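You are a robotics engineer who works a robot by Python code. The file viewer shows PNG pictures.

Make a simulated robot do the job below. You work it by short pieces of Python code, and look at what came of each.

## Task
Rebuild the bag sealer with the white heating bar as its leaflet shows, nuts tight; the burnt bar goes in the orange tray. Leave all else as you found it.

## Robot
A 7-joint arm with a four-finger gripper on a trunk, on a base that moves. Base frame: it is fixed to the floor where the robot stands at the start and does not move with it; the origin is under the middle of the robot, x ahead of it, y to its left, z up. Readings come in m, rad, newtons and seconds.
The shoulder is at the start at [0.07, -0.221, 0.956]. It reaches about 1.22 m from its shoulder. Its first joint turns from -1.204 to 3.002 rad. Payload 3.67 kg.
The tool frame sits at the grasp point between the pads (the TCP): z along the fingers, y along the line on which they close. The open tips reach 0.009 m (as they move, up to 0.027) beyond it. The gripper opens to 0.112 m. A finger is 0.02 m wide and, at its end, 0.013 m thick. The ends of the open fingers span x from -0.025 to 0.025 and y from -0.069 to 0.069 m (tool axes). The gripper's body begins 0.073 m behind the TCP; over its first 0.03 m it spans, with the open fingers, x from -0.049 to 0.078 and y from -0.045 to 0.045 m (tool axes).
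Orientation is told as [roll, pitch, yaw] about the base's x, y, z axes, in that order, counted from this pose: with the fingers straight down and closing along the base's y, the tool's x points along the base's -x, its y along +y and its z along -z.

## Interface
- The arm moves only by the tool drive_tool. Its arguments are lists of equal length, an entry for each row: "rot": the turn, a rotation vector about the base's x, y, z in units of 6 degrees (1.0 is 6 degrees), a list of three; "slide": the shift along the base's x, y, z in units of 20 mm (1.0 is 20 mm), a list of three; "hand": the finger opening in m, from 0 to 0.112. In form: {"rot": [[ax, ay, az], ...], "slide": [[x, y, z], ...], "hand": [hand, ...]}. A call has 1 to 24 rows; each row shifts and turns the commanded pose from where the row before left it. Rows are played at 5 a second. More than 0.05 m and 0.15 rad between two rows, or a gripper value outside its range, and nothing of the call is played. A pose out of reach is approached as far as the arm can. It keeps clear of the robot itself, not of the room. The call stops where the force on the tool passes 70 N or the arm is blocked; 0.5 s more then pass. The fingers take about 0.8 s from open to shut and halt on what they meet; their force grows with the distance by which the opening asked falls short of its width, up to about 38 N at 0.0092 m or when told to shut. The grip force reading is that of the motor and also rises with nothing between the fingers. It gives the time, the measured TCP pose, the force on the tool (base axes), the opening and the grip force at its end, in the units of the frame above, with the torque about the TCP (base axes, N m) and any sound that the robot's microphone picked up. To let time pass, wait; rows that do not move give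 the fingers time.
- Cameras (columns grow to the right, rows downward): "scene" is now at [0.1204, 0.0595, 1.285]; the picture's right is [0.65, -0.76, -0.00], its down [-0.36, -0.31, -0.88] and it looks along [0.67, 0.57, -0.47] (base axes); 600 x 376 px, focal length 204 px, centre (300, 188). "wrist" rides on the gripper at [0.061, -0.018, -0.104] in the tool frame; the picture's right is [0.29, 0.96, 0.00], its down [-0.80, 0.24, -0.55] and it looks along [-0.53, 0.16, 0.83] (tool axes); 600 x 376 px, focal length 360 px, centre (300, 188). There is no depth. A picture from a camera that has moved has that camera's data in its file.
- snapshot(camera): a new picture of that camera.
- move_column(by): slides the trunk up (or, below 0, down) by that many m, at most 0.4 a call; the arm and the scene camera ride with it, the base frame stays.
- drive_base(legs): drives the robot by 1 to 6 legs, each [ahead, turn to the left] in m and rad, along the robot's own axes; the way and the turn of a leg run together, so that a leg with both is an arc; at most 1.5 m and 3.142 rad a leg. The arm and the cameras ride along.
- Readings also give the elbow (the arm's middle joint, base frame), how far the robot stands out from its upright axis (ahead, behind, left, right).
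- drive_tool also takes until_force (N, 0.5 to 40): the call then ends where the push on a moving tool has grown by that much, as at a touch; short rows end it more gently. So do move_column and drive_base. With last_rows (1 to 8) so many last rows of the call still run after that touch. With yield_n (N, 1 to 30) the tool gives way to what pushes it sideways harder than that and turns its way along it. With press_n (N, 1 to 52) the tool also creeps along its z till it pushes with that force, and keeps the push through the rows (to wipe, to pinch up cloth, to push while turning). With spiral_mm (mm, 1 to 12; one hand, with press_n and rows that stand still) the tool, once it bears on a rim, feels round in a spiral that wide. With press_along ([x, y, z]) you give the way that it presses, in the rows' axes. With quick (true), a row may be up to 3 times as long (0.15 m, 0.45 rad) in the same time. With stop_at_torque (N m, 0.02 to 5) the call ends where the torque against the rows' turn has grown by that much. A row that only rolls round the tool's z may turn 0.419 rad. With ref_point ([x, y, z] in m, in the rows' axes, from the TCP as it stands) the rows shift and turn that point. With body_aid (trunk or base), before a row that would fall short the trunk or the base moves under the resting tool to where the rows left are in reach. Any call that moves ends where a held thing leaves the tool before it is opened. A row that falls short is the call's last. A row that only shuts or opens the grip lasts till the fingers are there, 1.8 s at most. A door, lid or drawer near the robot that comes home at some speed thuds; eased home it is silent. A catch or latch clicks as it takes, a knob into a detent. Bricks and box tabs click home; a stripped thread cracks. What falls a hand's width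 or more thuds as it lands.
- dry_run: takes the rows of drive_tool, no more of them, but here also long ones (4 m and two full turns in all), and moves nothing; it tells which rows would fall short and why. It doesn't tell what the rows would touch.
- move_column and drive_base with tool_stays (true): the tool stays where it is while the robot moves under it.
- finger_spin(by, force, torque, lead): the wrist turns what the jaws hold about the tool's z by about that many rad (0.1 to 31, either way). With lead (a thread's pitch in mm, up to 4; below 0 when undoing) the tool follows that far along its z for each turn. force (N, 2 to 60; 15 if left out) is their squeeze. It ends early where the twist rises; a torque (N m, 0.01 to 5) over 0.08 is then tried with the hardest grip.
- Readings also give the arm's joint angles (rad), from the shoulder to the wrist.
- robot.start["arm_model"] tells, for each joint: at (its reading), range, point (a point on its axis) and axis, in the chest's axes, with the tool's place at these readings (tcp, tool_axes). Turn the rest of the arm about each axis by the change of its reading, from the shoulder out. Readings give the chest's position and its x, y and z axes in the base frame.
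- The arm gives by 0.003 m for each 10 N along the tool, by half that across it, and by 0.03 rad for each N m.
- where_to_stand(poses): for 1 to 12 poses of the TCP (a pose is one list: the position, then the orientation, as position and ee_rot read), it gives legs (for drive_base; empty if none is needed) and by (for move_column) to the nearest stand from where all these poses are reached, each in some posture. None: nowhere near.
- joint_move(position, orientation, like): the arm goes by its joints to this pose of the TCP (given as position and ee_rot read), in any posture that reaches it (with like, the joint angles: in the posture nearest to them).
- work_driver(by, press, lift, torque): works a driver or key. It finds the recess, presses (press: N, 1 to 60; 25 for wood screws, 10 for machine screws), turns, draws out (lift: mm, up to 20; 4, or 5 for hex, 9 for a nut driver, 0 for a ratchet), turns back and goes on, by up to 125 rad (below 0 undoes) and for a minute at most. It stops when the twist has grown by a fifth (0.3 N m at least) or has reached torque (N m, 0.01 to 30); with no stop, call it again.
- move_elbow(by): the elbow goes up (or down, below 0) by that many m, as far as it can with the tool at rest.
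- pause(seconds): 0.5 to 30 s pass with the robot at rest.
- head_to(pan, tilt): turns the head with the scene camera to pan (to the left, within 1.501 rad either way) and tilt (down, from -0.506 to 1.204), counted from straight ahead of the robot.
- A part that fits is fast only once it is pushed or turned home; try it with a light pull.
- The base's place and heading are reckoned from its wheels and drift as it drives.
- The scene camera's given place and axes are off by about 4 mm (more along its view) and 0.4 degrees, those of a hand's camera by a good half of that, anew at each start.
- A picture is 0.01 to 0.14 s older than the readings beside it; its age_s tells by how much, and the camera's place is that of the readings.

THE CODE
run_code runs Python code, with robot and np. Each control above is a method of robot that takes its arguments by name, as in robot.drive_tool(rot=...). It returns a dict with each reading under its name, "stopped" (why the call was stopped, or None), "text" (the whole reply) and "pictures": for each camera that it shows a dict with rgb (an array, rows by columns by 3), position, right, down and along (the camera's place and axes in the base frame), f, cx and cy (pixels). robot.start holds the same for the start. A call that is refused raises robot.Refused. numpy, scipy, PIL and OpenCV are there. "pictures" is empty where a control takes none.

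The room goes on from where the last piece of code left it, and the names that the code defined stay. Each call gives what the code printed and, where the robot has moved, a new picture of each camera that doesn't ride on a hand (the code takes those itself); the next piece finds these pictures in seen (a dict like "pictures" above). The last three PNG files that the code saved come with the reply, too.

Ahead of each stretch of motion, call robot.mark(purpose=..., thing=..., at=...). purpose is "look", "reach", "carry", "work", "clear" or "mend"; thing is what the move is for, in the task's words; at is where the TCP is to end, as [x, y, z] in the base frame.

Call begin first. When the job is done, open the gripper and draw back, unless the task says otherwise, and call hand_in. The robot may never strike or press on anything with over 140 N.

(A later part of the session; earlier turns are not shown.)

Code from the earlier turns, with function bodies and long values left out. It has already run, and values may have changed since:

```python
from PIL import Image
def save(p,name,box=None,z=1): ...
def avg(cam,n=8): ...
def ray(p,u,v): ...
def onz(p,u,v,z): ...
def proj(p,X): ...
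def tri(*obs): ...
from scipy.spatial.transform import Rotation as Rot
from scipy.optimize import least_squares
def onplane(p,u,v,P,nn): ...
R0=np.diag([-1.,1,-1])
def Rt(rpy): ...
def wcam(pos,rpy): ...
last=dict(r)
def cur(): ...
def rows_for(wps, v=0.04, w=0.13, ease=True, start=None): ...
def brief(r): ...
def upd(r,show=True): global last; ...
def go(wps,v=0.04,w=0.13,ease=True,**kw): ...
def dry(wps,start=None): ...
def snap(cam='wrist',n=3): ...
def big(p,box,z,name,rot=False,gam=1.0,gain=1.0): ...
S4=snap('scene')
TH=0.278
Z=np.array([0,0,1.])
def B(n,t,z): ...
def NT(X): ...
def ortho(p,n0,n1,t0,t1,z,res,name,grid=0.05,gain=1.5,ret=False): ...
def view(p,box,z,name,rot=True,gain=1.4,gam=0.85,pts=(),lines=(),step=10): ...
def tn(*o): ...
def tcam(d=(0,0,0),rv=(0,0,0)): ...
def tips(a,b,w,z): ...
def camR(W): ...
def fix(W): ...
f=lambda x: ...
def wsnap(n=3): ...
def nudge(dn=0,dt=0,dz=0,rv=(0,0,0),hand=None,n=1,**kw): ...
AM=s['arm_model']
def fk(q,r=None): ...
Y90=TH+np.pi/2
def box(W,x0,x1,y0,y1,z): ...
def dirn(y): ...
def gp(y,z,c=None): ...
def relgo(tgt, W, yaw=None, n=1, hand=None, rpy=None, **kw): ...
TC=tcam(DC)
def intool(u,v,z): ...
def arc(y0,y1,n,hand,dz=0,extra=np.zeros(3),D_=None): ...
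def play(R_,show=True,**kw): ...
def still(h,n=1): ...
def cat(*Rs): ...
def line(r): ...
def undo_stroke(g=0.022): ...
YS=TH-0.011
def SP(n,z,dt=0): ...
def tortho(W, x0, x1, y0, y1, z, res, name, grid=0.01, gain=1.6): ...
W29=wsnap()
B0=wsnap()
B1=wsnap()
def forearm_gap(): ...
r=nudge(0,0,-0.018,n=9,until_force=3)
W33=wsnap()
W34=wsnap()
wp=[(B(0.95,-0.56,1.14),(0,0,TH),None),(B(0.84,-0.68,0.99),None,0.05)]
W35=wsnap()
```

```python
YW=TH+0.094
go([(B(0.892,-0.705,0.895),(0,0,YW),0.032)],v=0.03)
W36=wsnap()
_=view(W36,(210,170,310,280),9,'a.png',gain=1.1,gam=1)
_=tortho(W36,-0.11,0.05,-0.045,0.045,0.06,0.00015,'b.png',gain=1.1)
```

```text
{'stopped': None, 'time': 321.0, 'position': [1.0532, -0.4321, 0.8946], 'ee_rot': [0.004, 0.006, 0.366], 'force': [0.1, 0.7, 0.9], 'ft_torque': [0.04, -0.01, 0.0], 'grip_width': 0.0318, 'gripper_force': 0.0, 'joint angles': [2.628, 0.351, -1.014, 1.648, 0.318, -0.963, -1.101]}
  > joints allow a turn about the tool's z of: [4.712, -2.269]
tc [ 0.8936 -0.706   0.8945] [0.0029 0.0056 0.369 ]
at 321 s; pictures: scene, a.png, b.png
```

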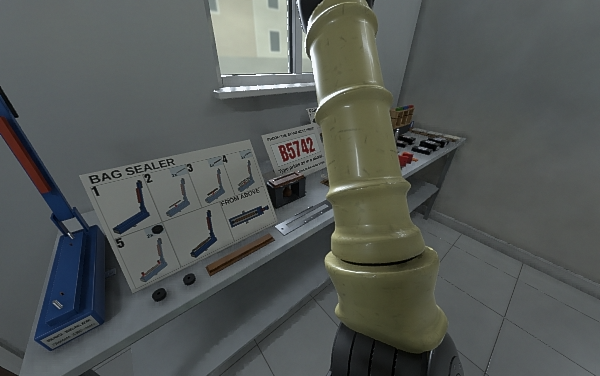

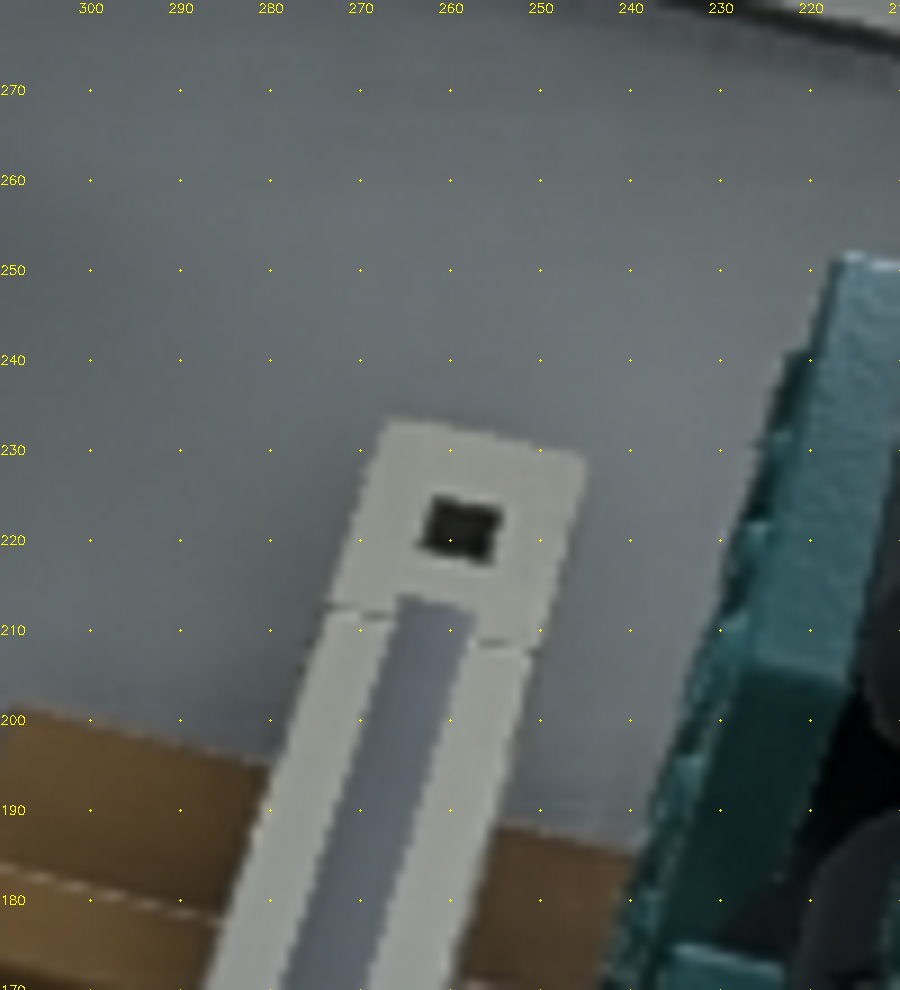

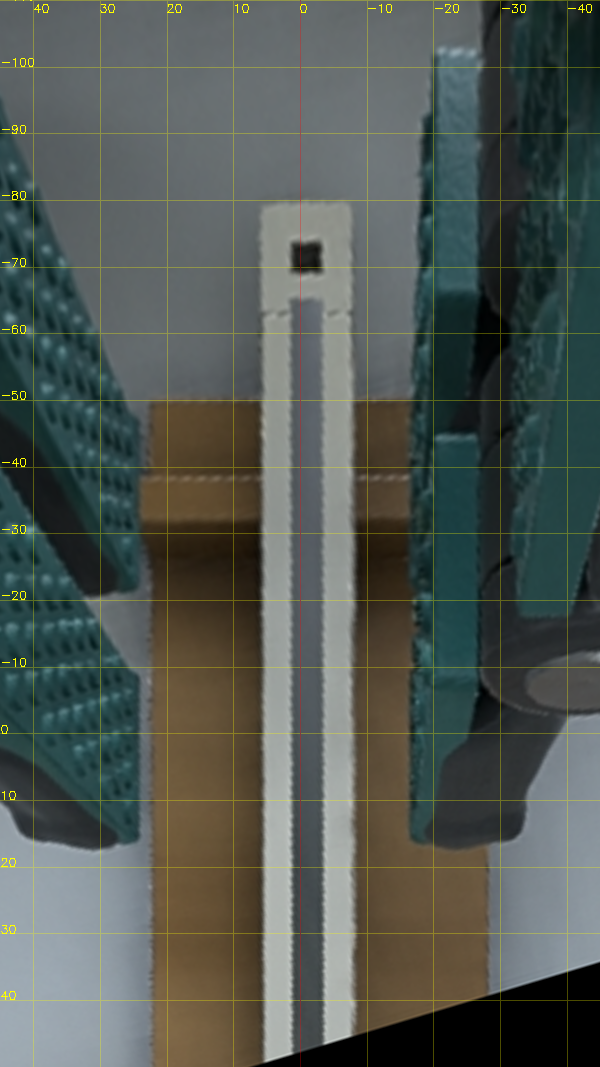

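```python
tn((W35,236.7,193.5),(W36,258.7,221.2))
r=relgo(W36['tc']*[1,1,0]+[0,0,0.856]+W36['Rt']@[0.001,-0.001,0],W36,yaw=YW,n=4,hand=0.026)
W37=wsnap()
_=view(W37,(210,210,310,320),9,'a.png',gain=1.1,gam=1)
_=tortho(W37,-0.11,0.05,-0.045,0.045,0.024,0.00015,'b.png',gain=1.1)
```

```text
[ 0.9729 -0.6986  0.824 ] [[0.2, -0.2], [-0.3, 0.4]]
{'stopped': None, 'time': 322.4, 'position': [1.0502, -0.4332, 0.857], 'ee_rot': [-0.002, 0.0, 0.368], 'force': [-0.5, 0.1, 0.8], 'ft_torque': [0.01, -0.02, -0.03], 'grip_width': 0.0257, 'gripper_force': 0.2, 'joint angles': [2.611, 0.382, -0.99, 1.679, 0.323, -0.888, -1.107]}
  > joints allow a turn about the tool's z of: [4.712, -2.443]
tc [ 0.8913 -0.7046  0.8569] [-0.0005  0.0007  0.3689]
at 322 s; pictures: scene, a.png, b.png
```

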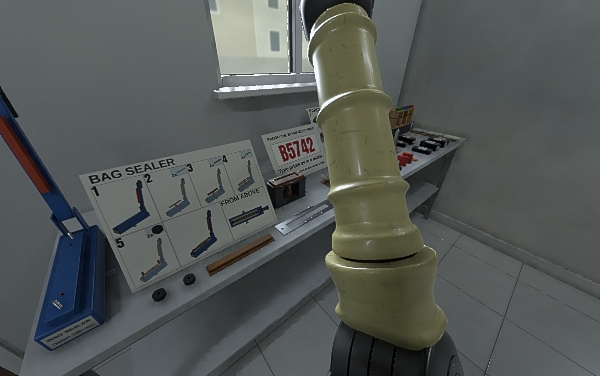

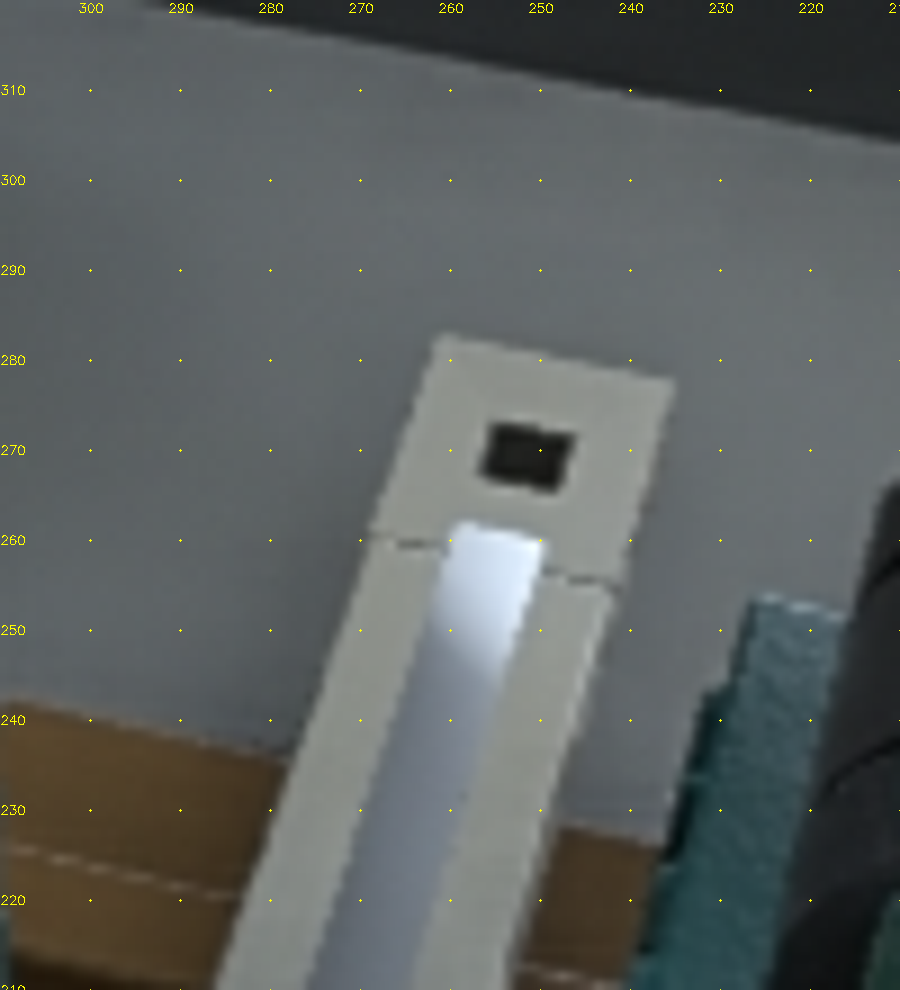

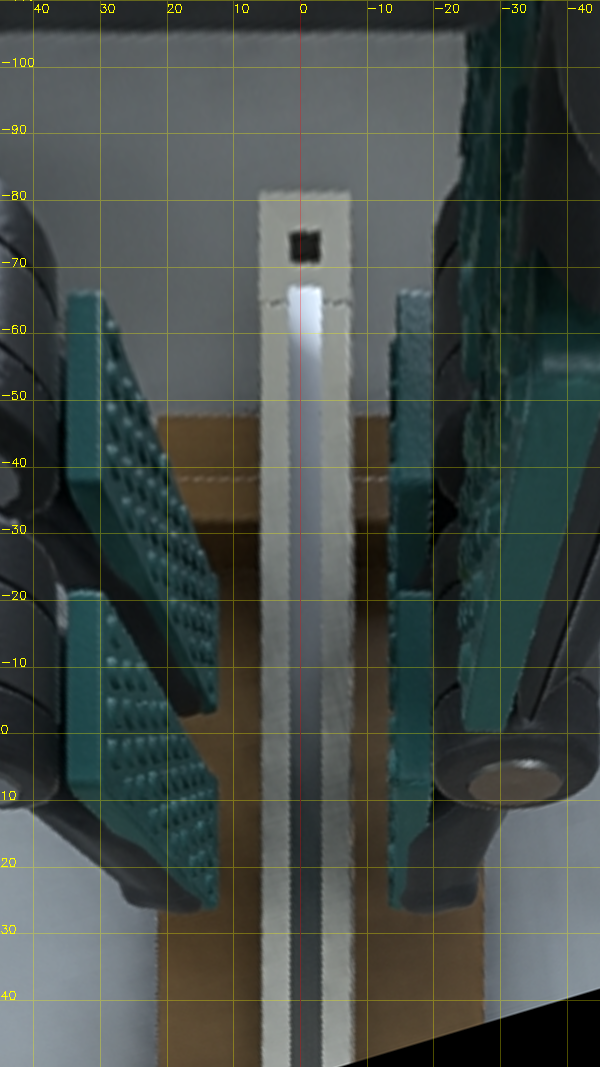

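```python
tn((W36,258.7,221.2),(W37,251.5,269.4));tn((W35,236.7,193.5),(W37,251.5,269.4));tn((W35,236.7,193.5),(W36,258.7,221.2),(W37,251.5,269.4))
from scipy.ndimage import map_coordinates,gaussian_filter1d
def samp(W,X):
    uv=proj(TC,X)-0.5
    return np.stack([map_coordinates(W['rgb'][...,c],[uv[...,1],uv[...,0]],order=3,mode='nearest') for c in range(3)],-1)
def yedge(W,x0,x1,y,z,rng=0.0012):
    xs=np.linspace(x0,x1,60);ys=y+np.linspace(-rng-.001,rng+.001,201)
    P=samp(W,np.stack(np.broadcast_arrays(xs[:,None],ys[None],z),-1)).mean(0)
    g=np.linalg.norm(gaussian_filter1d(P,5,axis=0,order=1),axis=1);g[abs(ys-y)>rng]=0
    return round(ys[g.argmax()]*1000,2)
def xedge(W,y0,y1,x,z,rng=0.0015):
    ys=np.linspace(y0,y1,40);xs=x+np.linspace(-rng-.001,rng+.001,201)
    P=samp(W,np.stack(np.broadcast_arrays(xs[None],ys[:,None],z),-1)).mean(0)
    g=np.linalg.norm(gaussian_filter1d(P,5,axis=0,order=1),axis=1);g[abs(xs-x)>rng]=0
    return round(xs[g.argmax()]*1000,2)
for W,z in((W29,0.0195),(B0,0.0195),(W36,0.06),(W37,0.024)):
    print([[yedge(W,a,b,y,z) for y in(0.0065,0.002,-0.003,-0.007)] for a,b in((-0.06,-0.04),(0.03,0.045))])
```

```text
[ 0.969  -0.6985  0.8283] [[1.4, 0.2], [-1.6, -0.2]]
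[ 0.9695 -0.6982  0.8283] [[0.8, -0.3], [-1.3, 0.6]]
[ 0.9701 -0.6984  0.8274] [[0.5, -0.4], [1.0, 0.7], [-2.0, -0.0]]
[[np.float64(6.94), np.float64(2.84), np.float64(-2.08), np.float64(-7.37)], [np.float64(6.94), np.float64(2.51), np.float64(-2.43), np.float64(-7.66)]]
[[np.float64(6.35), np.float64(2.26), np.float64(-2.67), np.float64(-5.81)], [np.float64(6.57), np.float64(2.11), np.float64(-2.87), np.float64(-7.95)]]
[[np.float64(5.71), np.float64(1.45), np.float64(-3.33), np.float64(-7.77)], [np.float64(5.49), np.float64(1.23), np.float64(-3.48), np.float64(-8.19)]]
[[np.float64(5.91), np.float64(1.78), np.float64(-3.18), np.float64(-7.33)], [np.float64(5.77), np.float64(1.56), np.float64(-3.22), np.float64(-7.48)]]
at 322 s; pictures: none, as the robot has not moved
```

```python
d=NT(W37['Rt']@[-0.001,-0.0003,0.0075])
nudge(*d,rv=(0,0,0.002),n=2,hand=0.022)
W38=wsnap()
nudge(hand=0.006)
G0=wsnap()
robot.mark(purpose="carry",thing="white heating bar",at=SP(0.979,0.899).tolist())
nudge(0,0,0.03,n=3)
G1=wsnap()
Image.fromarray(np.hstack([tortho(W,-0.11,0.05,-0.03,0.03,0.0195,0.00015,None,gain=g) for W,g in((W38,1.1),(G0,1.1),(G1,1.1),(B1,2))])).save('b.png')
```

```text
{'stopped': None, 'time': 323.2, 'position': [1.0526, -0.4337, 0.8489], 'ee_rot': [-0.007, -0.004, 0.368], 'force': [0.2, -0.4, 0.3], 'ft_torque': [0.02, -0.02, -0.01], 'grip_width': 0.0215, 'gripper_force': 0.0, 'joint angles': [2.608, 0.391, -0.984, 1.682, 0.325, -0.867, -1.11]}
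  > joints allow a turn about the tool's z of: [4.712, -2.443]
tc [ 0.8934 -0.7065  0.8494] [-0.0056 -0.006   0.3695]
{'stopped': None, 'time': 324.1, 'position': [1.0533, -0.4331, 0.8485], 'ee_rot': [-0.008, -0.007, 0.378], 'force': [1.2, 0.2, 0.2], 'ft_torque': [-0.01, -0.02, 0.0], 'grip_width': 0.014, 'gripper_force': 29.9, 'joint angles': [2.608, 0.393, -0.983, 1.681, 0.321, -0.866, -1.115]}
  > mean force: [0.06, -0.03, 0.09]
  > joints allow a turn about the tool's z of: [4.712, -2.443]
tc [ 0.892  -0.7062  0.8472] [-0.0055 -0.0051  0.3775]
{'stopped': None, 'time': 325.1, 'position': [1.0512, -0.4352, 0.8789], 'ee_rot': [-0.008, -0.007, 0.378], 'force': [0.7, -1.2, -0.6], 'ft_torque': [0.01, -0.01, -0.01], 'grip_width': 0.014, 'gripper_force': 29.6, 'joint angles': [2.627, 0.363, -1.007, 1.669, 0.323, -0.916, -1.117]}
  > joints allow a turn about the tool's z of: [4.712, -2.269]
tc [ 0.8922 -0.706   0.8791] [-0.0044 -0.0064  0.3765]
at 325 s; pictures: scene, b.png
```

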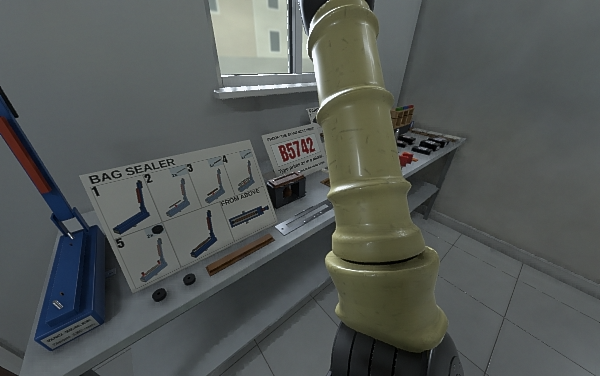

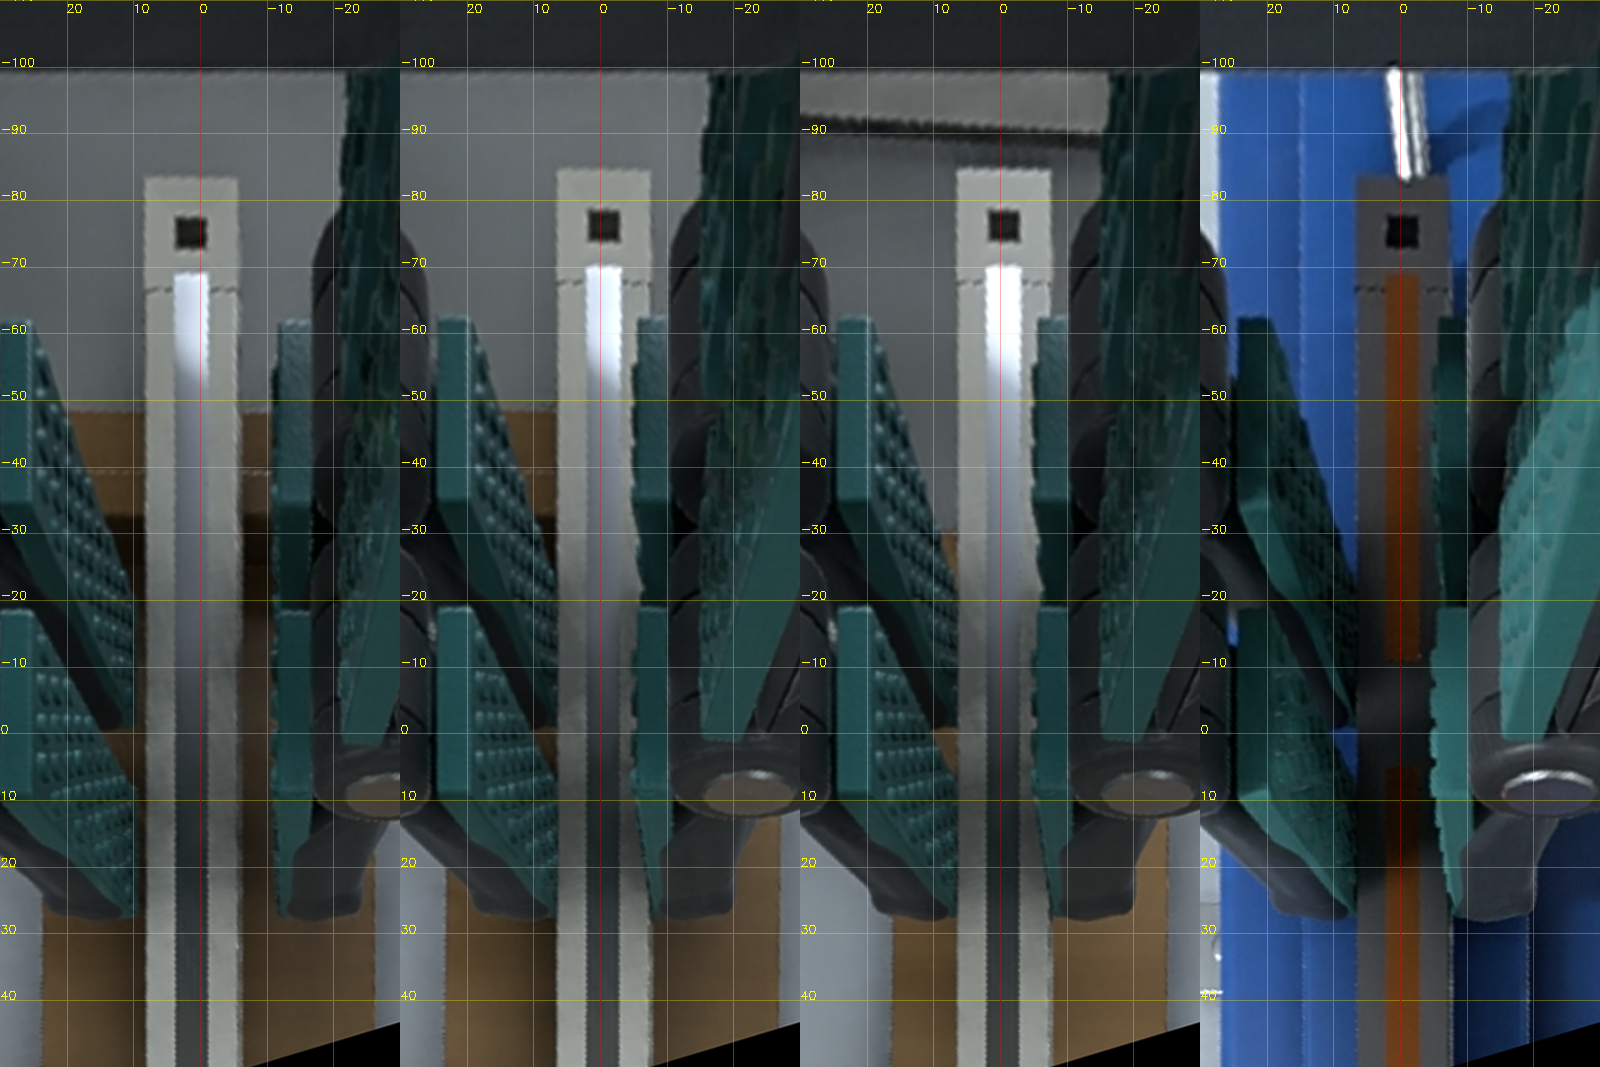

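```python
wp=[(B(0.82,-0.66,0.95),(0,0,TH),None),(B(0.77,-0.50,0.965),None,None),(B(0.77,0.08,0.965),(0,0,YS),None),(SP(0.84,0.96),None,None),(SP(0.955,0.95),None,None),(SP(0.978,0.925),(0,-0.004,YS-0.002),None)]
dry(wp)
```

```text
would fall short: row 5, 6, 7, 8, 9, 10 (row 5: the arm would meet the robot's body; short by 0.12 m and 0.0 rad; another posture of the arm reaches the last pose; with body_aid the robot looks for a place from which the rows are in reach)
at 325 s; pictures: scene
```

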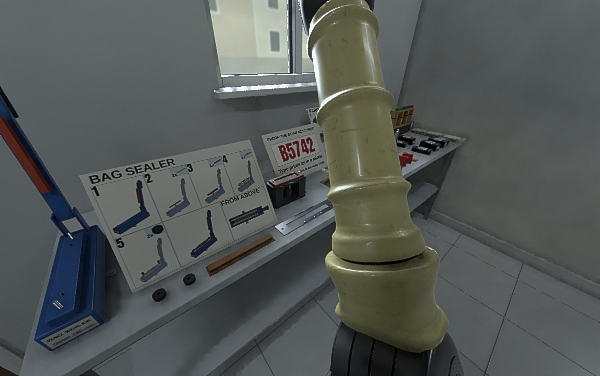

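```python
def ik(p_,R_,q0):
    q0=np.array(q0,float)
    def f(q):
        a,b=fk(q);return np.r_[(a-p_)*10,Rot.from_matrix(b@R_.T).as_rotvec()*3,(q-q0)*0.02]
    return least_squares(f,q0).x
def sim(q0,wps):
    q=np.array(q0,float);pp,RR=fk(q)
    for p_,rpy in wps:
        R_=Rt(rpy);rv=Rot.from_matrix(R_@RR.T).as_rotvec()
        for f in np.linspace(0,1,7)[1:]: q=ik(pp+(p_-pp)*f,Rot.from_rotvec(rv*f).as_matrix()@RR,q)
        pp,RR=p_,R_
    return q
QL=[2.426,0.347,1.028,1.871,-0.819,-1.244,1.384]
for A_,E_ in [(B(0.76,-0.66,1.0),B(0.76,0.15,1.02)),(B(0.80,-0.68,1.0),B(0.80,0.16,1.02))]:
    qa=sim(last['joint angles'],[(A_,(0,0,TH))]);qe=ik(E_,Rt((0,0,YS)),QL);print(qa,qe)
    for f in np.linspace(0,1,9):
        a,b=fk(qa+(qe-qa)*f);print(NT(a),NT(a+b@[-.085,0,.03]),Rot.from_matrix(b@R0.T).as_euler('xyz').round(2))
```

```text
[ 2.8317  0.1384 -1.1892  1.8865  0.2769 -1.0271 -1.1189] [ 2.5553  0.3834  1.1067  2.0133 -0.7283 -1.2635  1.4874]
[ 0.76 -0.66  1.  ] [ 0.845 -0.66   0.97 ] [-0.    0.    0.28]
[ 0.8344 -0.5559  0.9409] [ 0.9142 -0.5532  0.8993] [0.07 0.14 0.28]
[ 0.8808 -0.4408  0.8968] [ 0.9545 -0.4363  0.8451] [0.09 0.27 0.3 ]
[ 0.9024 -0.3222  0.8702] [ 0.9708 -0.3176  0.8117] [0.06 0.37 0.32]
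[ 0.9028 -0.206   0.8624] [ 0.969  -0.2028  0.8013] [-0.01  0.41  0.33]
[ 0.8858 -0.097   0.8739] [ 0.9538 -0.0954  0.8148] [-0.07  0.38  0.33]
[0.8547 0.0011 0.9045] [0.9279 0.0018 0.8518] [-0.11  0.29  0.33]
[0.8121 0.0847 0.9536] [0.8917 0.085  0.9113] [-0.09  0.15  0.32]
[0.76 0.15 1.02] [0.845  0.1491 0.99  ] [-0.    0.    0.27]
[ 2.7862  0.1883 -1.1599  1.7848  0.2892 -1.0597 -1.0896] [ 2.5161  0.3659  1.0873  1.9318 -0.7491 -1.2855  1.4361]
[ 0.8  -0.68  1.  ] [ 0.885 -0.68   0.97 ] [-0.   -0.    0.28]
[ 0.8729 -0.5718  0.9412] [ 0.9532 -0.5692  0.9001] [0.07 0.13 0.28]
[ 0.919  -0.4532  0.8979] [ 0.9935 -0.449   0.8472] [0.09 0.26 0.3 ]
[ 0.9409 -0.3314  0.8721] [ 1.0104 -0.3271  0.8149] [0.06 0.35 0.31]
[ 0.9419 -0.2121  0.8647] [ 1.0093 -0.209   0.805 ] [-0.    0.39  0.32]
[ 0.9256 -0.0998  0.8762] [ 0.9946 -0.0981  0.8182] [-0.06  0.36  0.33]
[0.8949 0.0021 0.9063] [0.9687 0.0028 0.8545] [-0.1   0.27  0.33]
[0.8524 0.0899 0.9545] [0.9322 0.0901 0.9126] [-0.08  0.15  0.31]
[0.8  0.16 1.02] [0.885  0.1591 0.99  ] [0.   0.   0.27]
at 325 s; pictures: none, as the robot has not moved
```

```python
def elb(q):
    p_=np.array(AM['point'][3])
    for i in range(2,-1,-1):
        Q=Rot.from_rotvec(np.array(AM['axis'][i])*(q[i]-AM['at'][i])).as_matrix();c=np.array(AM['point'][i]);p_=c+Q@(p_-c)
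    return np.array(last['chest position'])+np.array(last['chest axes']).T@p_
qb=sim([2.26,0.325,0.958,1.674,-0.922,-1.225,1.25],[(SP(0.84,.96),(0,0,YS)),(B(.77,.08,.965),(0,0,YS)),(B(.77,-.6,.965),(0,0,TH))]);print(qb,NT(elb(qb)))
go([(B(0.83,-0.67,0.945),(0,0,TH+0.03),None),(B(0.775,-0.60,0.965),(0,0,TH),None)])
print(NT(last['elbow']))
upd(robot.move_elbow(by=-0.25));print(NT(last['elbow']))
wp=[(B(0.77,0.08,0.965),(0,0,YS),None),(SP(0.84,0.96),None,None),(SP(0.955,0.95),None,None),(SP(0.978,0.925),(0,-0.004,YS-0.002),None)]
dry(wp);print(sim(last['joint angles'],[(w_[0],(0,0,YS)) for w_ in wp]))
```

```text
[ 2.8415  1.8748  1.0954  2.0094 -1.5304 -2.3931  0.452 ] [ 0.4613 -0.7092  0.8337]
{'stopped': None, 'time': 326.7, 'position': [0.911, -0.3621, 0.9666], 'ee_rot': [0.01, 0.003, 0.273], 'force': [-0.2, -0.7, -0.9], 'ft_torque': [0.0, -0.01, 0.02], 'grip_width': 0.014, 'gripper_force': 29.3, 'joint angles': [2.721, 0.038, -1.173, 1.998, 0.449, -0.997, -1.19]}
  > joints allow a turn about the tool's z of: [4.887, -2.094]
[ 0.6087 -0.2177  1.4239]
{'stopped': None, 'time': 329.2, 'position': [0.9121, -0.3611, 0.9656], 'ee_rot': [0.007, 0.002, 0.275], 'force': [0.3, 0.3, 0.3], 'ft_torque': [-0.01, 0.05, -0.02], 'grip_width': 0.014, 'gripper_force': 29.7, 'joint angles': [1.99, -0.049, -1.744, 1.997, 1.108, -1.569, -1.773]}
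[ 0.8411 -0.1232  1.1763]
would fall short: row 3, 4, 5, 6, 7, 8 (row 3: the arm would meet the robot's body; short by 0.134 m and 0.0 rad; another posture of the arm reaches the last pose; with body_aid the robot looks for a place from which the rows are in reach)
[ 1.7199 -1.1186 -1.7412  1.6569  1.4759 -1.8668 -0.3387]
at 329 s; pictures: scene
```

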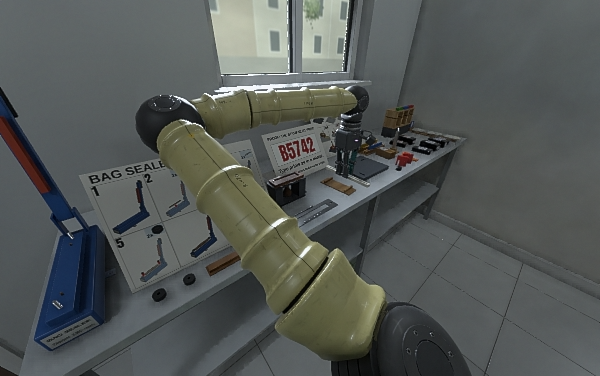

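```python
SH=np.array(last['chest position'])+np.array(last['chest axes']).T@np.array(AM['point'][1])
def swivel(q):
    a,b=fk(q);wr=a-b[:,2]*0.2215;ax=(wr-SH)/np.linalg.norm(wr-SH);up=Z-ax*ax[2];up/=np.linalg.norm(up);rt=np.cross(ax,up);e=elb(q)-SH
    return np.arctan2(e@rt,e@up)
def iks(p_,R_,psi,q0):
    def f(q):
        a,b=fk(q);return np.r_[(a-p_)*10,Rot.from_matrix(b@R_.T).as_rotvec()*3,swivel(q)-psi]
    return least_squares(f,q0).x
print(np.degrees(swivel(last['joint angles'])),np.degrees(swivel(QL)),np.degrees(swivel([2.536,0.703,0.763,2.335,-1.068,-1.087,1.419])))
for P_ in (B(0.775,-0.6,0.965),B(0.77,-0.45,1.0),B(0.78,-0.3,1.0)):
    q=np.array(last['joint angles'])
    for d in (-45,-30,-15,0,15,30,45,60):
        q=iks(P_,Rt((0,0,TH)),np.radians(d),q);print(d,q.round(2),NT(elb(q)).round(2))
    print()
```

```text
-75.91376480057308 48.06980283818854 53.528026427960654
-45 [ 2.42 -0.05 -1.4   2.    0.79 -1.18 -1.51] [ 0.72 -0.15  1.35]
-30 [ 2.63  0.   -1.25  2.    0.57 -1.03 -1.31] [ 0.65 -0.19  1.41]
-15 [ 2.83  0.09 -1.1   2.    0.3  -0.94 -1.06] [ 0.57 -0.25  1.44]
0 [ 3.01  0.19 -0.97  2.    0.   -0.9  -0.78] [ 0.49 -0.32  1.46]
15 [ 3.18  0.32 -0.86  2.   -0.3  -0.94 -0.49] [ 0.42 -0.4   1.44]
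30 [ 3.35  0.47 -0.78  2.   -0.57 -1.03 -0.24] [ 0.36 -0.48  1.41]
45 [ 3.52  0.63 -0.71  2.   -0.79 -1.18 -0.05] [ 0.32 -0.55  1.35]
60 [ 3.7   0.79 -0.67  2.   -0.96 -1.35  0.11] [ 0.3  -0.62  1.27]

-45 [ 2.55 -0.34 -1.28  2.18  0.72 -1.2  -1.32] [ 0.63 -0.01  1.37]
-30 [ 2.77 -0.25 -1.08  2.18  0.52 -1.06 -1.1 ] [ 0.56 -0.07  1.43]
-15 [ 2.96 -0.13 -0.9   2.18  0.28 -0.97 -0.84] [ 0.49 -0.15  1.46]
0 [ 3.12  0.02 -0.76  2.18  0.   -0.94 -0.55] [ 0.42 -0.24  1.48]
15 [ 3.27  0.19 -0.64  2.18 -0.28 -0.97 -0.26] [ 0.37 -0.33  1.46]
30 [ 3.39  0.38 -0.54  2.18 -0.52 -1.06  0.  ] [ 0.34 -0.43  1.43]
45 [ 3.51  0.57 -0.45  2.18 -0.72 -1.2   0.22] [ 0.32 -0.53  1.37]
60 [ 3.63  0.78 -0.39  2.18 -0.87 -1.37  0.39] [ 0.32 -0.61  1.29]

-45 [ 2.75 -0.56 -0.96  2.27  0.7  -1.19 -1.01] [0.52 0.07 1.37]
-30 [ 2.94 -0.41 -0.74  2.27  0.51 -1.06 -0.79] [ 0.46 -0.01  1.43]
-15 [ 3.09 -0.23 -0.57  2.27  0.27 -0.96 -0.52] [ 0.42 -0.1   1.47]
0 [ 3.2  -0.03 -0.43  2.27  0.   -0.93 -0.22] [ 0.38 -0.21  1.48]
15 [ 3.28  0.19 -0.31  2.27 -0.27 -0.96  0.08] [ 0.37 -0.32  1.47]
30 [ 3.34  0.41 -0.2   2.27 -0.51 -1.06  0.35] [ 0.37 -0.43  1.43]
45 [ 3.38  0.64 -0.09  2.27 -0.7  -1.19  0.57] [ 0.38 -0.53  1.37]
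60 [ 3.38  0.86  0.04  2.27 -0.84 -1.36  0.76] [ 0.42 -0.61  1.3 ]
at 329 s; pictures: none, as the robot has not moved
```

```python
q=np.array(last['joint angles']);hops=[]
for P_,d in [(B(0.87,-0.50,1.13),-42),(B(0.99,-0.30,1.20),-12),(B(1.00,-0.08,1.20),17),(B(0.96,0.16,1.17),42)]:
    qn=iks(P_,Rt((0,0,TH)),np.radians(d),q);print(d,qn.round(2),NT(elb(qn)).round(2));hops.append((P_,qn))
    for f in (0.25,.5,.75):
        a,b=fk(q+(qn-q)*f);print('    ',NT(a).round(3),NT(a+b@[-.085,0,.03]).round(3),NT(a+b@[.107,0,.03]).round(3),NT(elb(q+(qn-q)*f)).round(2))
    q=qn
```

```text
-42 [ 2.59 -0.21 -1.27  1.76  0.59 -1.42 -1.1 ] [ 0.64 -0.08  1.39]
     [ 0.805 -0.575  0.988] [ 0.889 -0.575  0.957] [ 0.697 -0.571  0.961] [ 0.8  -0.11  1.24]
     [ 0.83  -0.551  1.023] [ 0.914 -0.55   0.99 ] [ 0.722 -0.547  0.997] [ 0.76 -0.1   1.3 ]
     [ 0.853 -0.526  1.07 ] [ 0.937 -0.525  1.037] [ 0.745 -0.523  1.043] [ 0.7  -0.09  1.35]
-12 [ 2.9  -0.06 -0.5   1.53  0.17 -1.43 -0.3 ] [ 0.53 -0.17  1.46]
     [ 0.908 -0.463  1.126] [ 0.991 -0.462  1.092] [ 0.799 -0.461  1.101] [ 0.61 -0.1   1.41]
     [ 0.942 -0.416  1.135] [ 1.025 -0.415  1.1  ] [ 0.834 -0.414  1.112] [ 0.59 -0.12  1.43]
     [ 0.971 -0.361  1.16 ] [ 1.054 -0.361  1.125] [ 0.863 -0.36   1.135] [ 0.56 -0.14  1.44]
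17 [ 2.89  0.19  0.23  1.49 -0.24 -1.45  0.41] [ 0.56 -0.27  1.45]
     [ 1.004 -0.245  1.181] [ 1.087 -0.245  1.147] [ 0.896 -0.245  1.156] [ 0.54 -0.19  1.45]
     [ 1.01  -0.188  1.175] [ 1.093 -0.188  1.14 ] [ 0.901 -0.189  1.151] [ 0.55 -0.22  1.45]
     [ 1.009 -0.133  1.181] [ 1.092 -0.132  1.147] [ 0.9   -0.134  1.155] [ 0.55 -0.24  1.45]
42 [ 2.55  0.24  0.94  1.39 -0.6  -1.55  1.03] [ 0.69 -0.24  1.37]
     [ 0.998 -0.01   1.182] [ 1.082 -0.01   1.15 ] [ 0.89  -0.013  1.154] [ 0.59 -0.26  1.43]
     [0.989 0.054 1.17 ] [1.074 0.055 1.138] [0.882 0.05  1.142] [ 0.63 -0.25  1.41]
     [0.976 0.111 1.166] [1.06  0.112 1.135] [0.868 0.108 1.137] [ 0.66 -0.25  1.39]
at 329 s; pictures: none, as the robot has not moved
```

```python
robot.mark(purpose="carry",thing="white heating bar",at=SP(0.979,0.899).tolist())
for P_,d in [(B(0.87,-0.50,1.15),-42),(B(0.99,-0.30,1.21),-12),(B(1.00,-0.08,1.20),17),(B(0.96,0.16,1.16),42)]:
    qn=iks(P_,Rt((0,0,YS)),np.radians(d),np.array(last['joint angles']))
    r=upd(robot.joint_move(position=P_.tolist(),orientation=[0,0,YS],like=qn.tolist()))
    if r['stopped'] or np.abs(qn-r['joint angles']).max()>0.15: print('deviates',qn);break
print(NT(last['elbow']))
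```

```text
{'stopped': None, 'time': 332.4, 'position': [0.9744, -0.2422, 1.1496], 'ee_rot': [-0.002, -0.002, 0.262], 'force': [-0.4, -0.6, -0.8], 'ft_torque': [-0.01, -0.01, -0.01], 'grip_width': 0.014, 'gripper_force': 29.6, 'joint angles': [2.648, -0.194, -1.227, 1.73, 0.534, -1.429, -1.033]}
{'stopped': None, 'time': 334.6, 'position': [1.0344, -0.0163, 1.2108], 'ee_rot': [0.0, -0.002, 0.262], 'force': [-0.3, 0.3, -0.1], 'ft_torque': [0.0, 0.05, 0.01], 'grip_width': 0.014, 'gripper_force': 29.6, 'joint angles': [2.896, -0.066, -0.517, 1.51, 0.178, -1.447, -0.288]}
{'stopped': None, 'time': 337.5, 'position': [0.9829, 0.1984, 1.2006], 'ee_rot': [-0.001, -0.001, 0.272], 'force': [0.2, 0.6, -0.3], 'ft_torque': [-0.03, -0.03, 0.04], 'grip_width': 0.014, 'gripper_force': 29.5, 'joint angles': [2.892, 0.178, 0.208, 1.485, -0.223, -1.447, 0.407]}
{'stopped': None, 'time': 340.2, 'position': [0.8791, 0.4178, 1.1612], 'ee_rot': [-0.001, -0.001, 0.264], 'force': [-0.1, 0.1, -0.9], 'ft_torque': [0.03, 0.0, 0.02], 'grip_width': 0.014, 'gripper_force': 29.8, 'joint angles': [2.553, 0.243, 0.932, 1.408, -0.602, -1.531, 1.042]}
[ 0.695  -0.2456  1.3703]
at 340 s; pictures: scene
```

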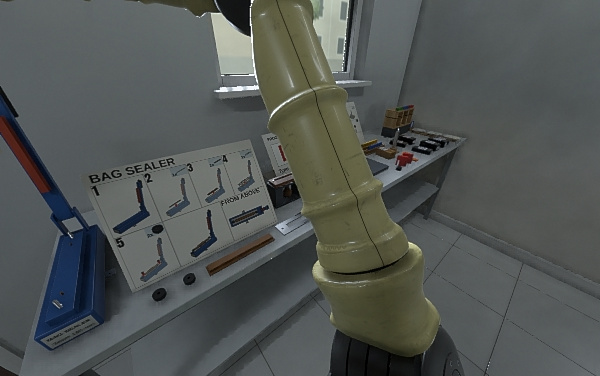

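```python
go([(SP(0.975,0.96),(0,-0.005,YS-0.002),None),(SP(0.978,0.913),None,None)],v=[0.04,0.015])
print(forearm_gap())
G2=wsnap()
Image.fromarray(np.hstack([tortho(W,-0.11,0.05,-0.05,0.05,0.0195,0.00015,None,gain=g) for W,g in((G2,1.8),(B1,2))])).save('b.png')
S11=snap('scene');_=view(S11,(10,200,150,370),6,'a.png',False,step=20)
```

```text
{'stopped': None, 'time': 342.7, 'position': [0.8959, 0.4227, 0.912], 'ee_rot': [-0.001, -0.001, 0.264], 'force': [-0.3, -0.7, 0.6], 'ft_torque': [0.0, 0.0, 0.01], 'grip_width': 0.014, 'gripper_force': 29.7, 'joint angles': [2.382, 0.243, 0.801, 1.667, -0.747, -1.138, 1.133]}
  > joints allow a turn about the tool's z of: [2.443, -4.363]
0.11422779335334425
tc [0.9776 0.1602 0.9116] [ 0.0001 -0.0007  0.2631]
at 343 s; pictures: scene, b.png, a.png
```

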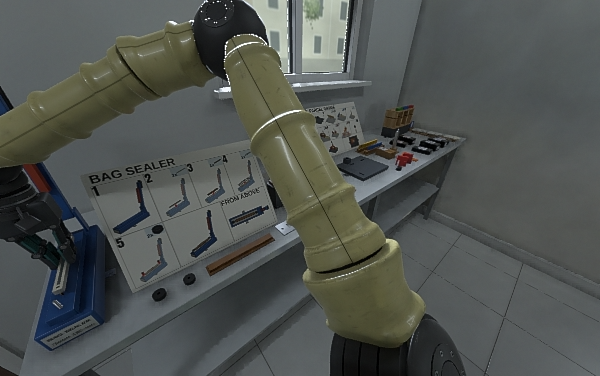

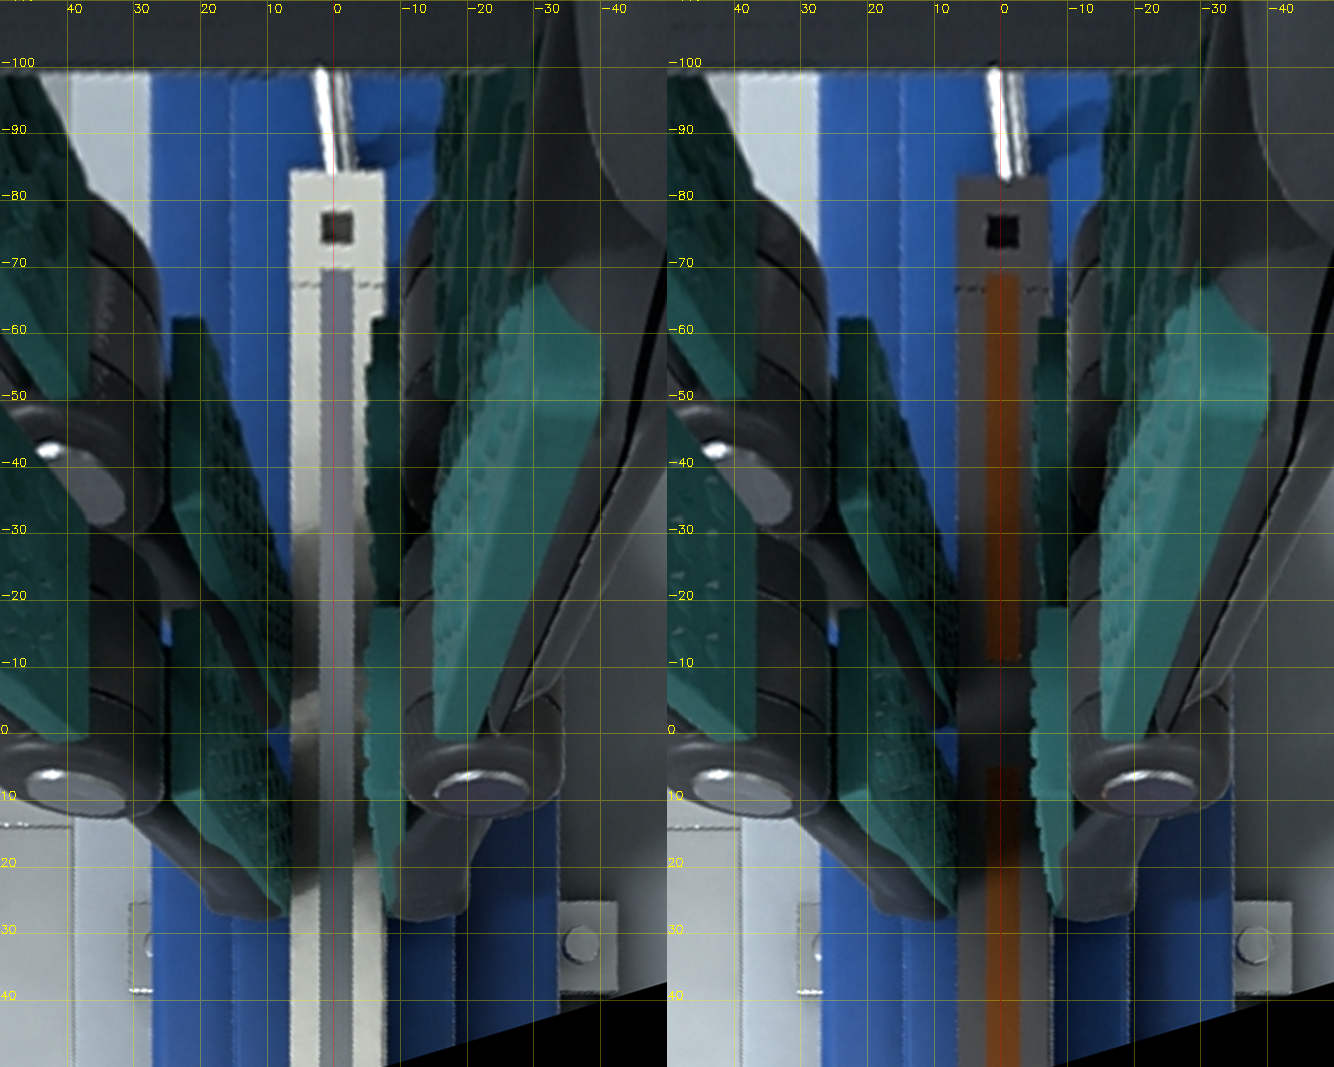

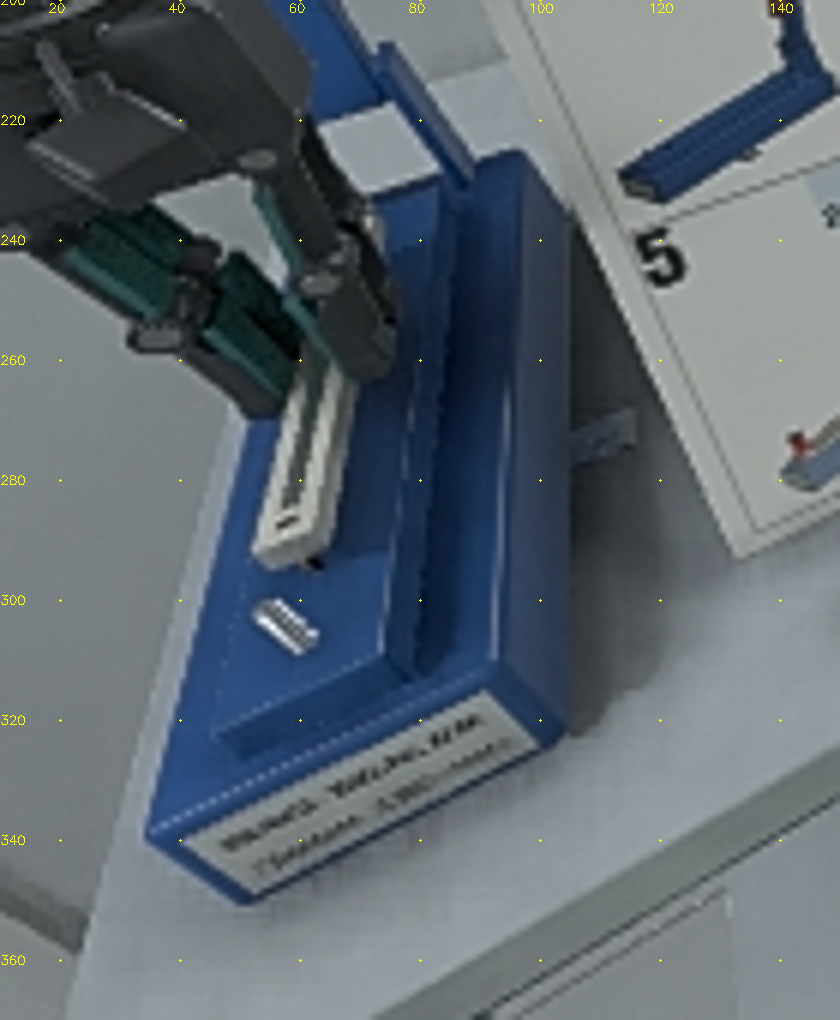

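```python
Z0=0.0195;C_=TC['position']
def prof(W,axis,a,b,c,rng,kind):
    al=np.linspace(a,b,50);cs=c+np.linspace(-rng-.001,rng+.001,241)
    X=np.stack(np.broadcast_arrays(al[:,None],cs[None],Z0),-1) if axis=='y' else np.stack(np.broadcast_arrays(cs[None],al[:,None],Z0),-1)
    P=samp(W,X).mean(0);sg=0.00015/(cs[1]-cs[0])
    ch=P[:,0]
    g={'+':gaussian_filter1d(ch,sg,order=1),'-':-gaussian_filter1d(ch,sg,order=1),'r':-gaussian_filter1d(ch,sg*1.5,order=2)}[kind]
    g=g.copy();g[abs(cs-c)>rng]=-9;return cs[g.argmax()]
# name, axis, span, B0 ortho coordinate, depth in B0 tool frame, kind
FE=[('baseLfar','y',(-0.097,-0.086),0.030,0.051,'+'),('baseLnear','y',(0.042,0.05),0.030,0.051,'+'),
    ('railLfar','y',(-0.097,-0.085),0.0172,0.0305,'r'),('railLnear','y',(0.03,0.048),0.0172,0.0305,'r'),
    ('lugR','y',(0.028,0.036),-0.044,0.096,'+'),('baseR','y',(0.028,0.036),-0.036,0.05,'-'),
    ('lugRrear','x',(-0.041,-0.037),0.0232,0.096,'+'),('lugLfront','x',(0.0305,0.032),0.0377,0.096,'r')]
def lift3(a,b,z): return C_+(np.array([a,b,Z0])-C_)*(z-C_[2])/(Z0-C_[2])
MODEL={}
for nm,ax,sp,c,z,k in FE:
    m=prof(B0,ax,*sp,c,0.001,k);mid=np.mean(sp)
    MODEL[nm]=lift3(mid,m,z) if ax=='y' else lift3(m,mid,z);print(nm,round(m*1000,2),MODEL[nm])
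for W in (B1,G2):
    print([round(prof(W,*a)*1000,2) for a in [('y',-0.097,-0.086,0.0273,0.0012,'+'),('y',0.042,0.05,0.0273,0.0012,'+'),('y',-0.097,-0.085,0.015,0.0012,'r'),('y',0.03,0.048,0.015,0.0012,'r'),('y',0.028,0.036,-0.043,0.0012,'+'),('y',0.028,0.036,-0.0345,0.0012,'-'),('x',-0.041,-0.037,0.025,0.0012,'+'),('x',0.028,0.0297,0.039,0.0012,'r')]])
```

```text
baseLfar 30.08 [-0.1309  0.0419  0.051 ]
baseLnear 29.83 [0.0421 0.0416 0.051 ]
railLfar 17.03 [-0.1047  0.02    0.0305]
railLnear 16.83 [0.037  0.0198 0.0305]
lugR -44.95 [ 0.0138 -0.0632  0.096 ]
baseR -35.9 [ 0.0247 -0.0409  0.05  ]
lugRrear 23.13 [-0.0006 -0.0535  0.096 ]
lugLfront 37.42 [0.0226 0.0608 0.096 ]
[np.float64(27.34), np.float64(26.95), np.float64(14.78), np.float64(14.49), np.float64(-43.64), np.float64(-34.68), np.float64(25.09), np.float64(38.76)]
[np.float64(27.5), np.float64(27.26), np.float64(15.2), np.float64(15.04), np.float64(-42.5), np.float64(-33.49), np.float64(25.07), np.float64(38.5)]
at 343 s; pictures: none, as the robot has not moved
```

```python
def est(W): return (W['tc']+W['tcp'])/2,Rot.from_matrix([W['Rt'],Rt(W['rpy'])]).mean().as_matrix()
PB,RB=est(B0)
def locate(W,skip=(),spans={},show=True):
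    p_,R_=est(W);x0=np.r_[RB.T@(p_-PB),Rot.from_matrix(RB.T@R_).as_rotvec()]
    def toortho(x,P):
        Q=Rot.from_rotvec(x[3:]).as_matrix().T@(P-x[:3]);return C_+(Q-C_)*(Z0-C_[2])/(Q[2]-C_[2])
    def pred(x,nm,ax,mid):
        e=np.array([1,0.0012,0.0025]) if ax=='y' else np.array([0,1.,0]);i,j=(0,1) if ax=='y' else (1,0)
        a=toortho(x,MODEL[nm]);b=toortho(x,MODEL[nm]+0.01*e);return a[j]+(b[j]-a[j])*(mid-a[i])/(b[i]-a[i])
    x=x0.copy()
    for rng in (0.0016,0.0007):
        obs=[]
        for nm,ax,sp,c,z,k in FE:
            if nm in skip: continue
            if nm.startswith('lug') or nm=='baseR':
                o_=toortho(x,MODEL[nm])[0 if ax=='y' else 1];h=(sp[1]-sp[0])/2*0.85;sp=(o_-h,o_+h)
            sp=spans.get(nm,sp)
            obs.append((nm,ax,np.mean(sp),prof(W,ax,*sp,pred(x,nm,ax,np.mean(sp)),rng,k)))
        f=lambda x:np.r_[[(pred(x,nm,ax,mid)-m)/0.0001 for nm,ax,mid,m in obs],(x-x0)[:3]/0.001,(x-x0)[3:]/0.002]
        o=least_squares(f,x,x_scale=1e-3,loss='soft_l1');x=o.x
    if show: print('read',(x0*1000).round(1),'seen',(x*1000).round(2),'res',(o.fun[:len(obs)]*.1).round(2))
    return x
for W in (W29,B0,B1,G2): locate(W)
for W in (B0,B1,G0,G2): print([[float(yedge(W,a,b,y,Z0)) for y in(0.0065,0.002,-0.003)] for a,b in((-0.06,-0.04),(0.03,0.045))],xedge(W,-.005,.005,-0.084,Z0),xedge(W,-.002,.001,-0.078,Z0),xedge(W,-.002,.001,-0.073,Z0))
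```

```text
read [-1.4 -0.3  1.9  1.8 -0.9  1.9] seen [-0.48 -0.24  0.86  1.36 -0.62  1.74] res [-0.    0.02  0.01 -0.01  0.02 -0.05  0.02 -0.01]
read [0. 0. 0. 0. 0. 0.] seen [-0.02  0.01  0.05 -0.07  0.05  0.02] res [-0.01  0.    0.   -0.    0.01 -0.01 -0.    0.  ]
read [-1.3  0.5 -9.9  1.9 -0.3  1. ] seen [-0.32  0.12 -9.9   0.73 -0.06  0.94] res [ 0.02  0.03 -0.01 -0.03  0.06 -0.05  0.01 -0.  ]
read [  0.2  -1.  -11.8   2.5   1.7   0.5] seen [  0.34  -1.05 -12.42   1.8    1.44  -0.25] res [ 0.04  0.03 -0.02 -0.03  0.02 -0.02 -0.    0.  ]
[[6.35, 2.26, -2.67], [6.57, 2.11, -2.87]] -83.68 -77.7 -72.92
[[6.32, 2.22, -2.71], [6.57, 2.18, -2.82]] -83.52 -77.68 -72.88
[[6.39, 1.38, -3.02], [6.54, 2.13, -2.82]] -84.65 -78.5 -73.85
[[6.46, 2.02, -2.93], [6.52, 2.13, -2.87]] -84.48 -78.25 -73.47
at 343 s; pictures: none, as the robot has not moved
```

```python
def tmove(d,rv=(0,0,0),**kw):
    return nudge(*NT(RB@np.array(d)),rv=RB@np.array(rv),**kw)
tmove([0,0.0011,0.004],[0,-0.003,0],n=2)
G3=wsnap();x=locate(G3)
```

```text
{'stopped': None, 'time': 343.3, 'position': [0.8961, 0.4241, 0.908], 'ee_rot': [-0.001, -0.001, 0.264], 'force': [0.3, -1.5, -0.5], 'ft_torque': [0.02, 0.0, -0.01], 'grip_width': 0.014, 'gripper_force': 29.5, 'joint angles': [2.372, 0.246, 0.806, 1.67, -0.759, -1.134, 1.141]}
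  > joints allow a turn about the tool's z of: [2.443, -4.363]
tc [0.9774 0.1607 0.9066] [0.0001 0.     0.2663]
read [ 0.1 -0.1 -7.3  2.5  2.  -1.1] seen [ 0.49 -0.71 -8.12  1.6   2.27 -1.  ] res [ 0.02  0.04 -0.02 -0.01  0.05 -0.06 -0.    0.01]
at 343 s; pictures: scene
```

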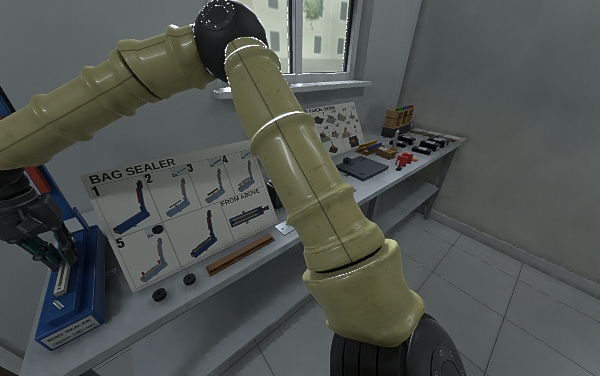

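```python
def trows(ds,hand,rvs=None):
    return dict(rot=[((RB@np.array(v))/np.radians(6)).tolist() for v in (rvs or [(0,0,0)]*len(ds))],slide=[(RB@np.array(d)/0.02).tolist() for d in ds],hand=[hand]*len(ds))
r=play(trows([[0,0.0007,0.001]]+[[0,0,0.0015]]*8,0.006),until_force=6)
G4=wsnap();x=locate(G4)
Image.fromarray(np.hstack([tortho(W,-0.11,0.05,-0.05,0.05,0.0195,0.00015,None,gain=g) for W,g in((G4,1.8),(B0,2))])).save('b.png')
S11=snap('scene');_=view(S11,(10,200,150,370),6,'a.png',False,step=20)
```

```text
{'stopped': "stopped in row 7: the force on the tool changed by as much as was asked; the commanded pose now lies on the row's line, as far along as the tool got", 'time': 345.3, 'position': [0.8946, 0.4249, 0.9006], 'ee_rot': [-0.002, -0.005, 0.266], 'force': [-2.3, -2.7, 2.0], 'ft_torque': [-0.09, 0.01, -0.01], 'grip_width': 0.014, 'gripper_force': 30.0, 'joint angles': [2.37, 0.236, 0.798, 1.676, -0.764, -1.119, 1.147]}
  > joints allow a turn about the tool's z of: [2.443, -4.363]
  > stopped in row 7: the force on the tool changed by as much as was asked; the commanded pose now lies on the row's line, as far along as the tool got
tc [0.9776 0.164  0.9018] [-0.0011 -0.0085  0.2664]
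read [ 0.7  2.1 -1.2  3.6 -4.2 -2.1] seen [ 1.41  1.27 -0.88  3.21 -4.14 -2.73] res [ 0.01 -0.01 -0.   -0.    0.04 -0.04  0.    0.01]
at 345 s; pictures: scene, b.png, a.png
```

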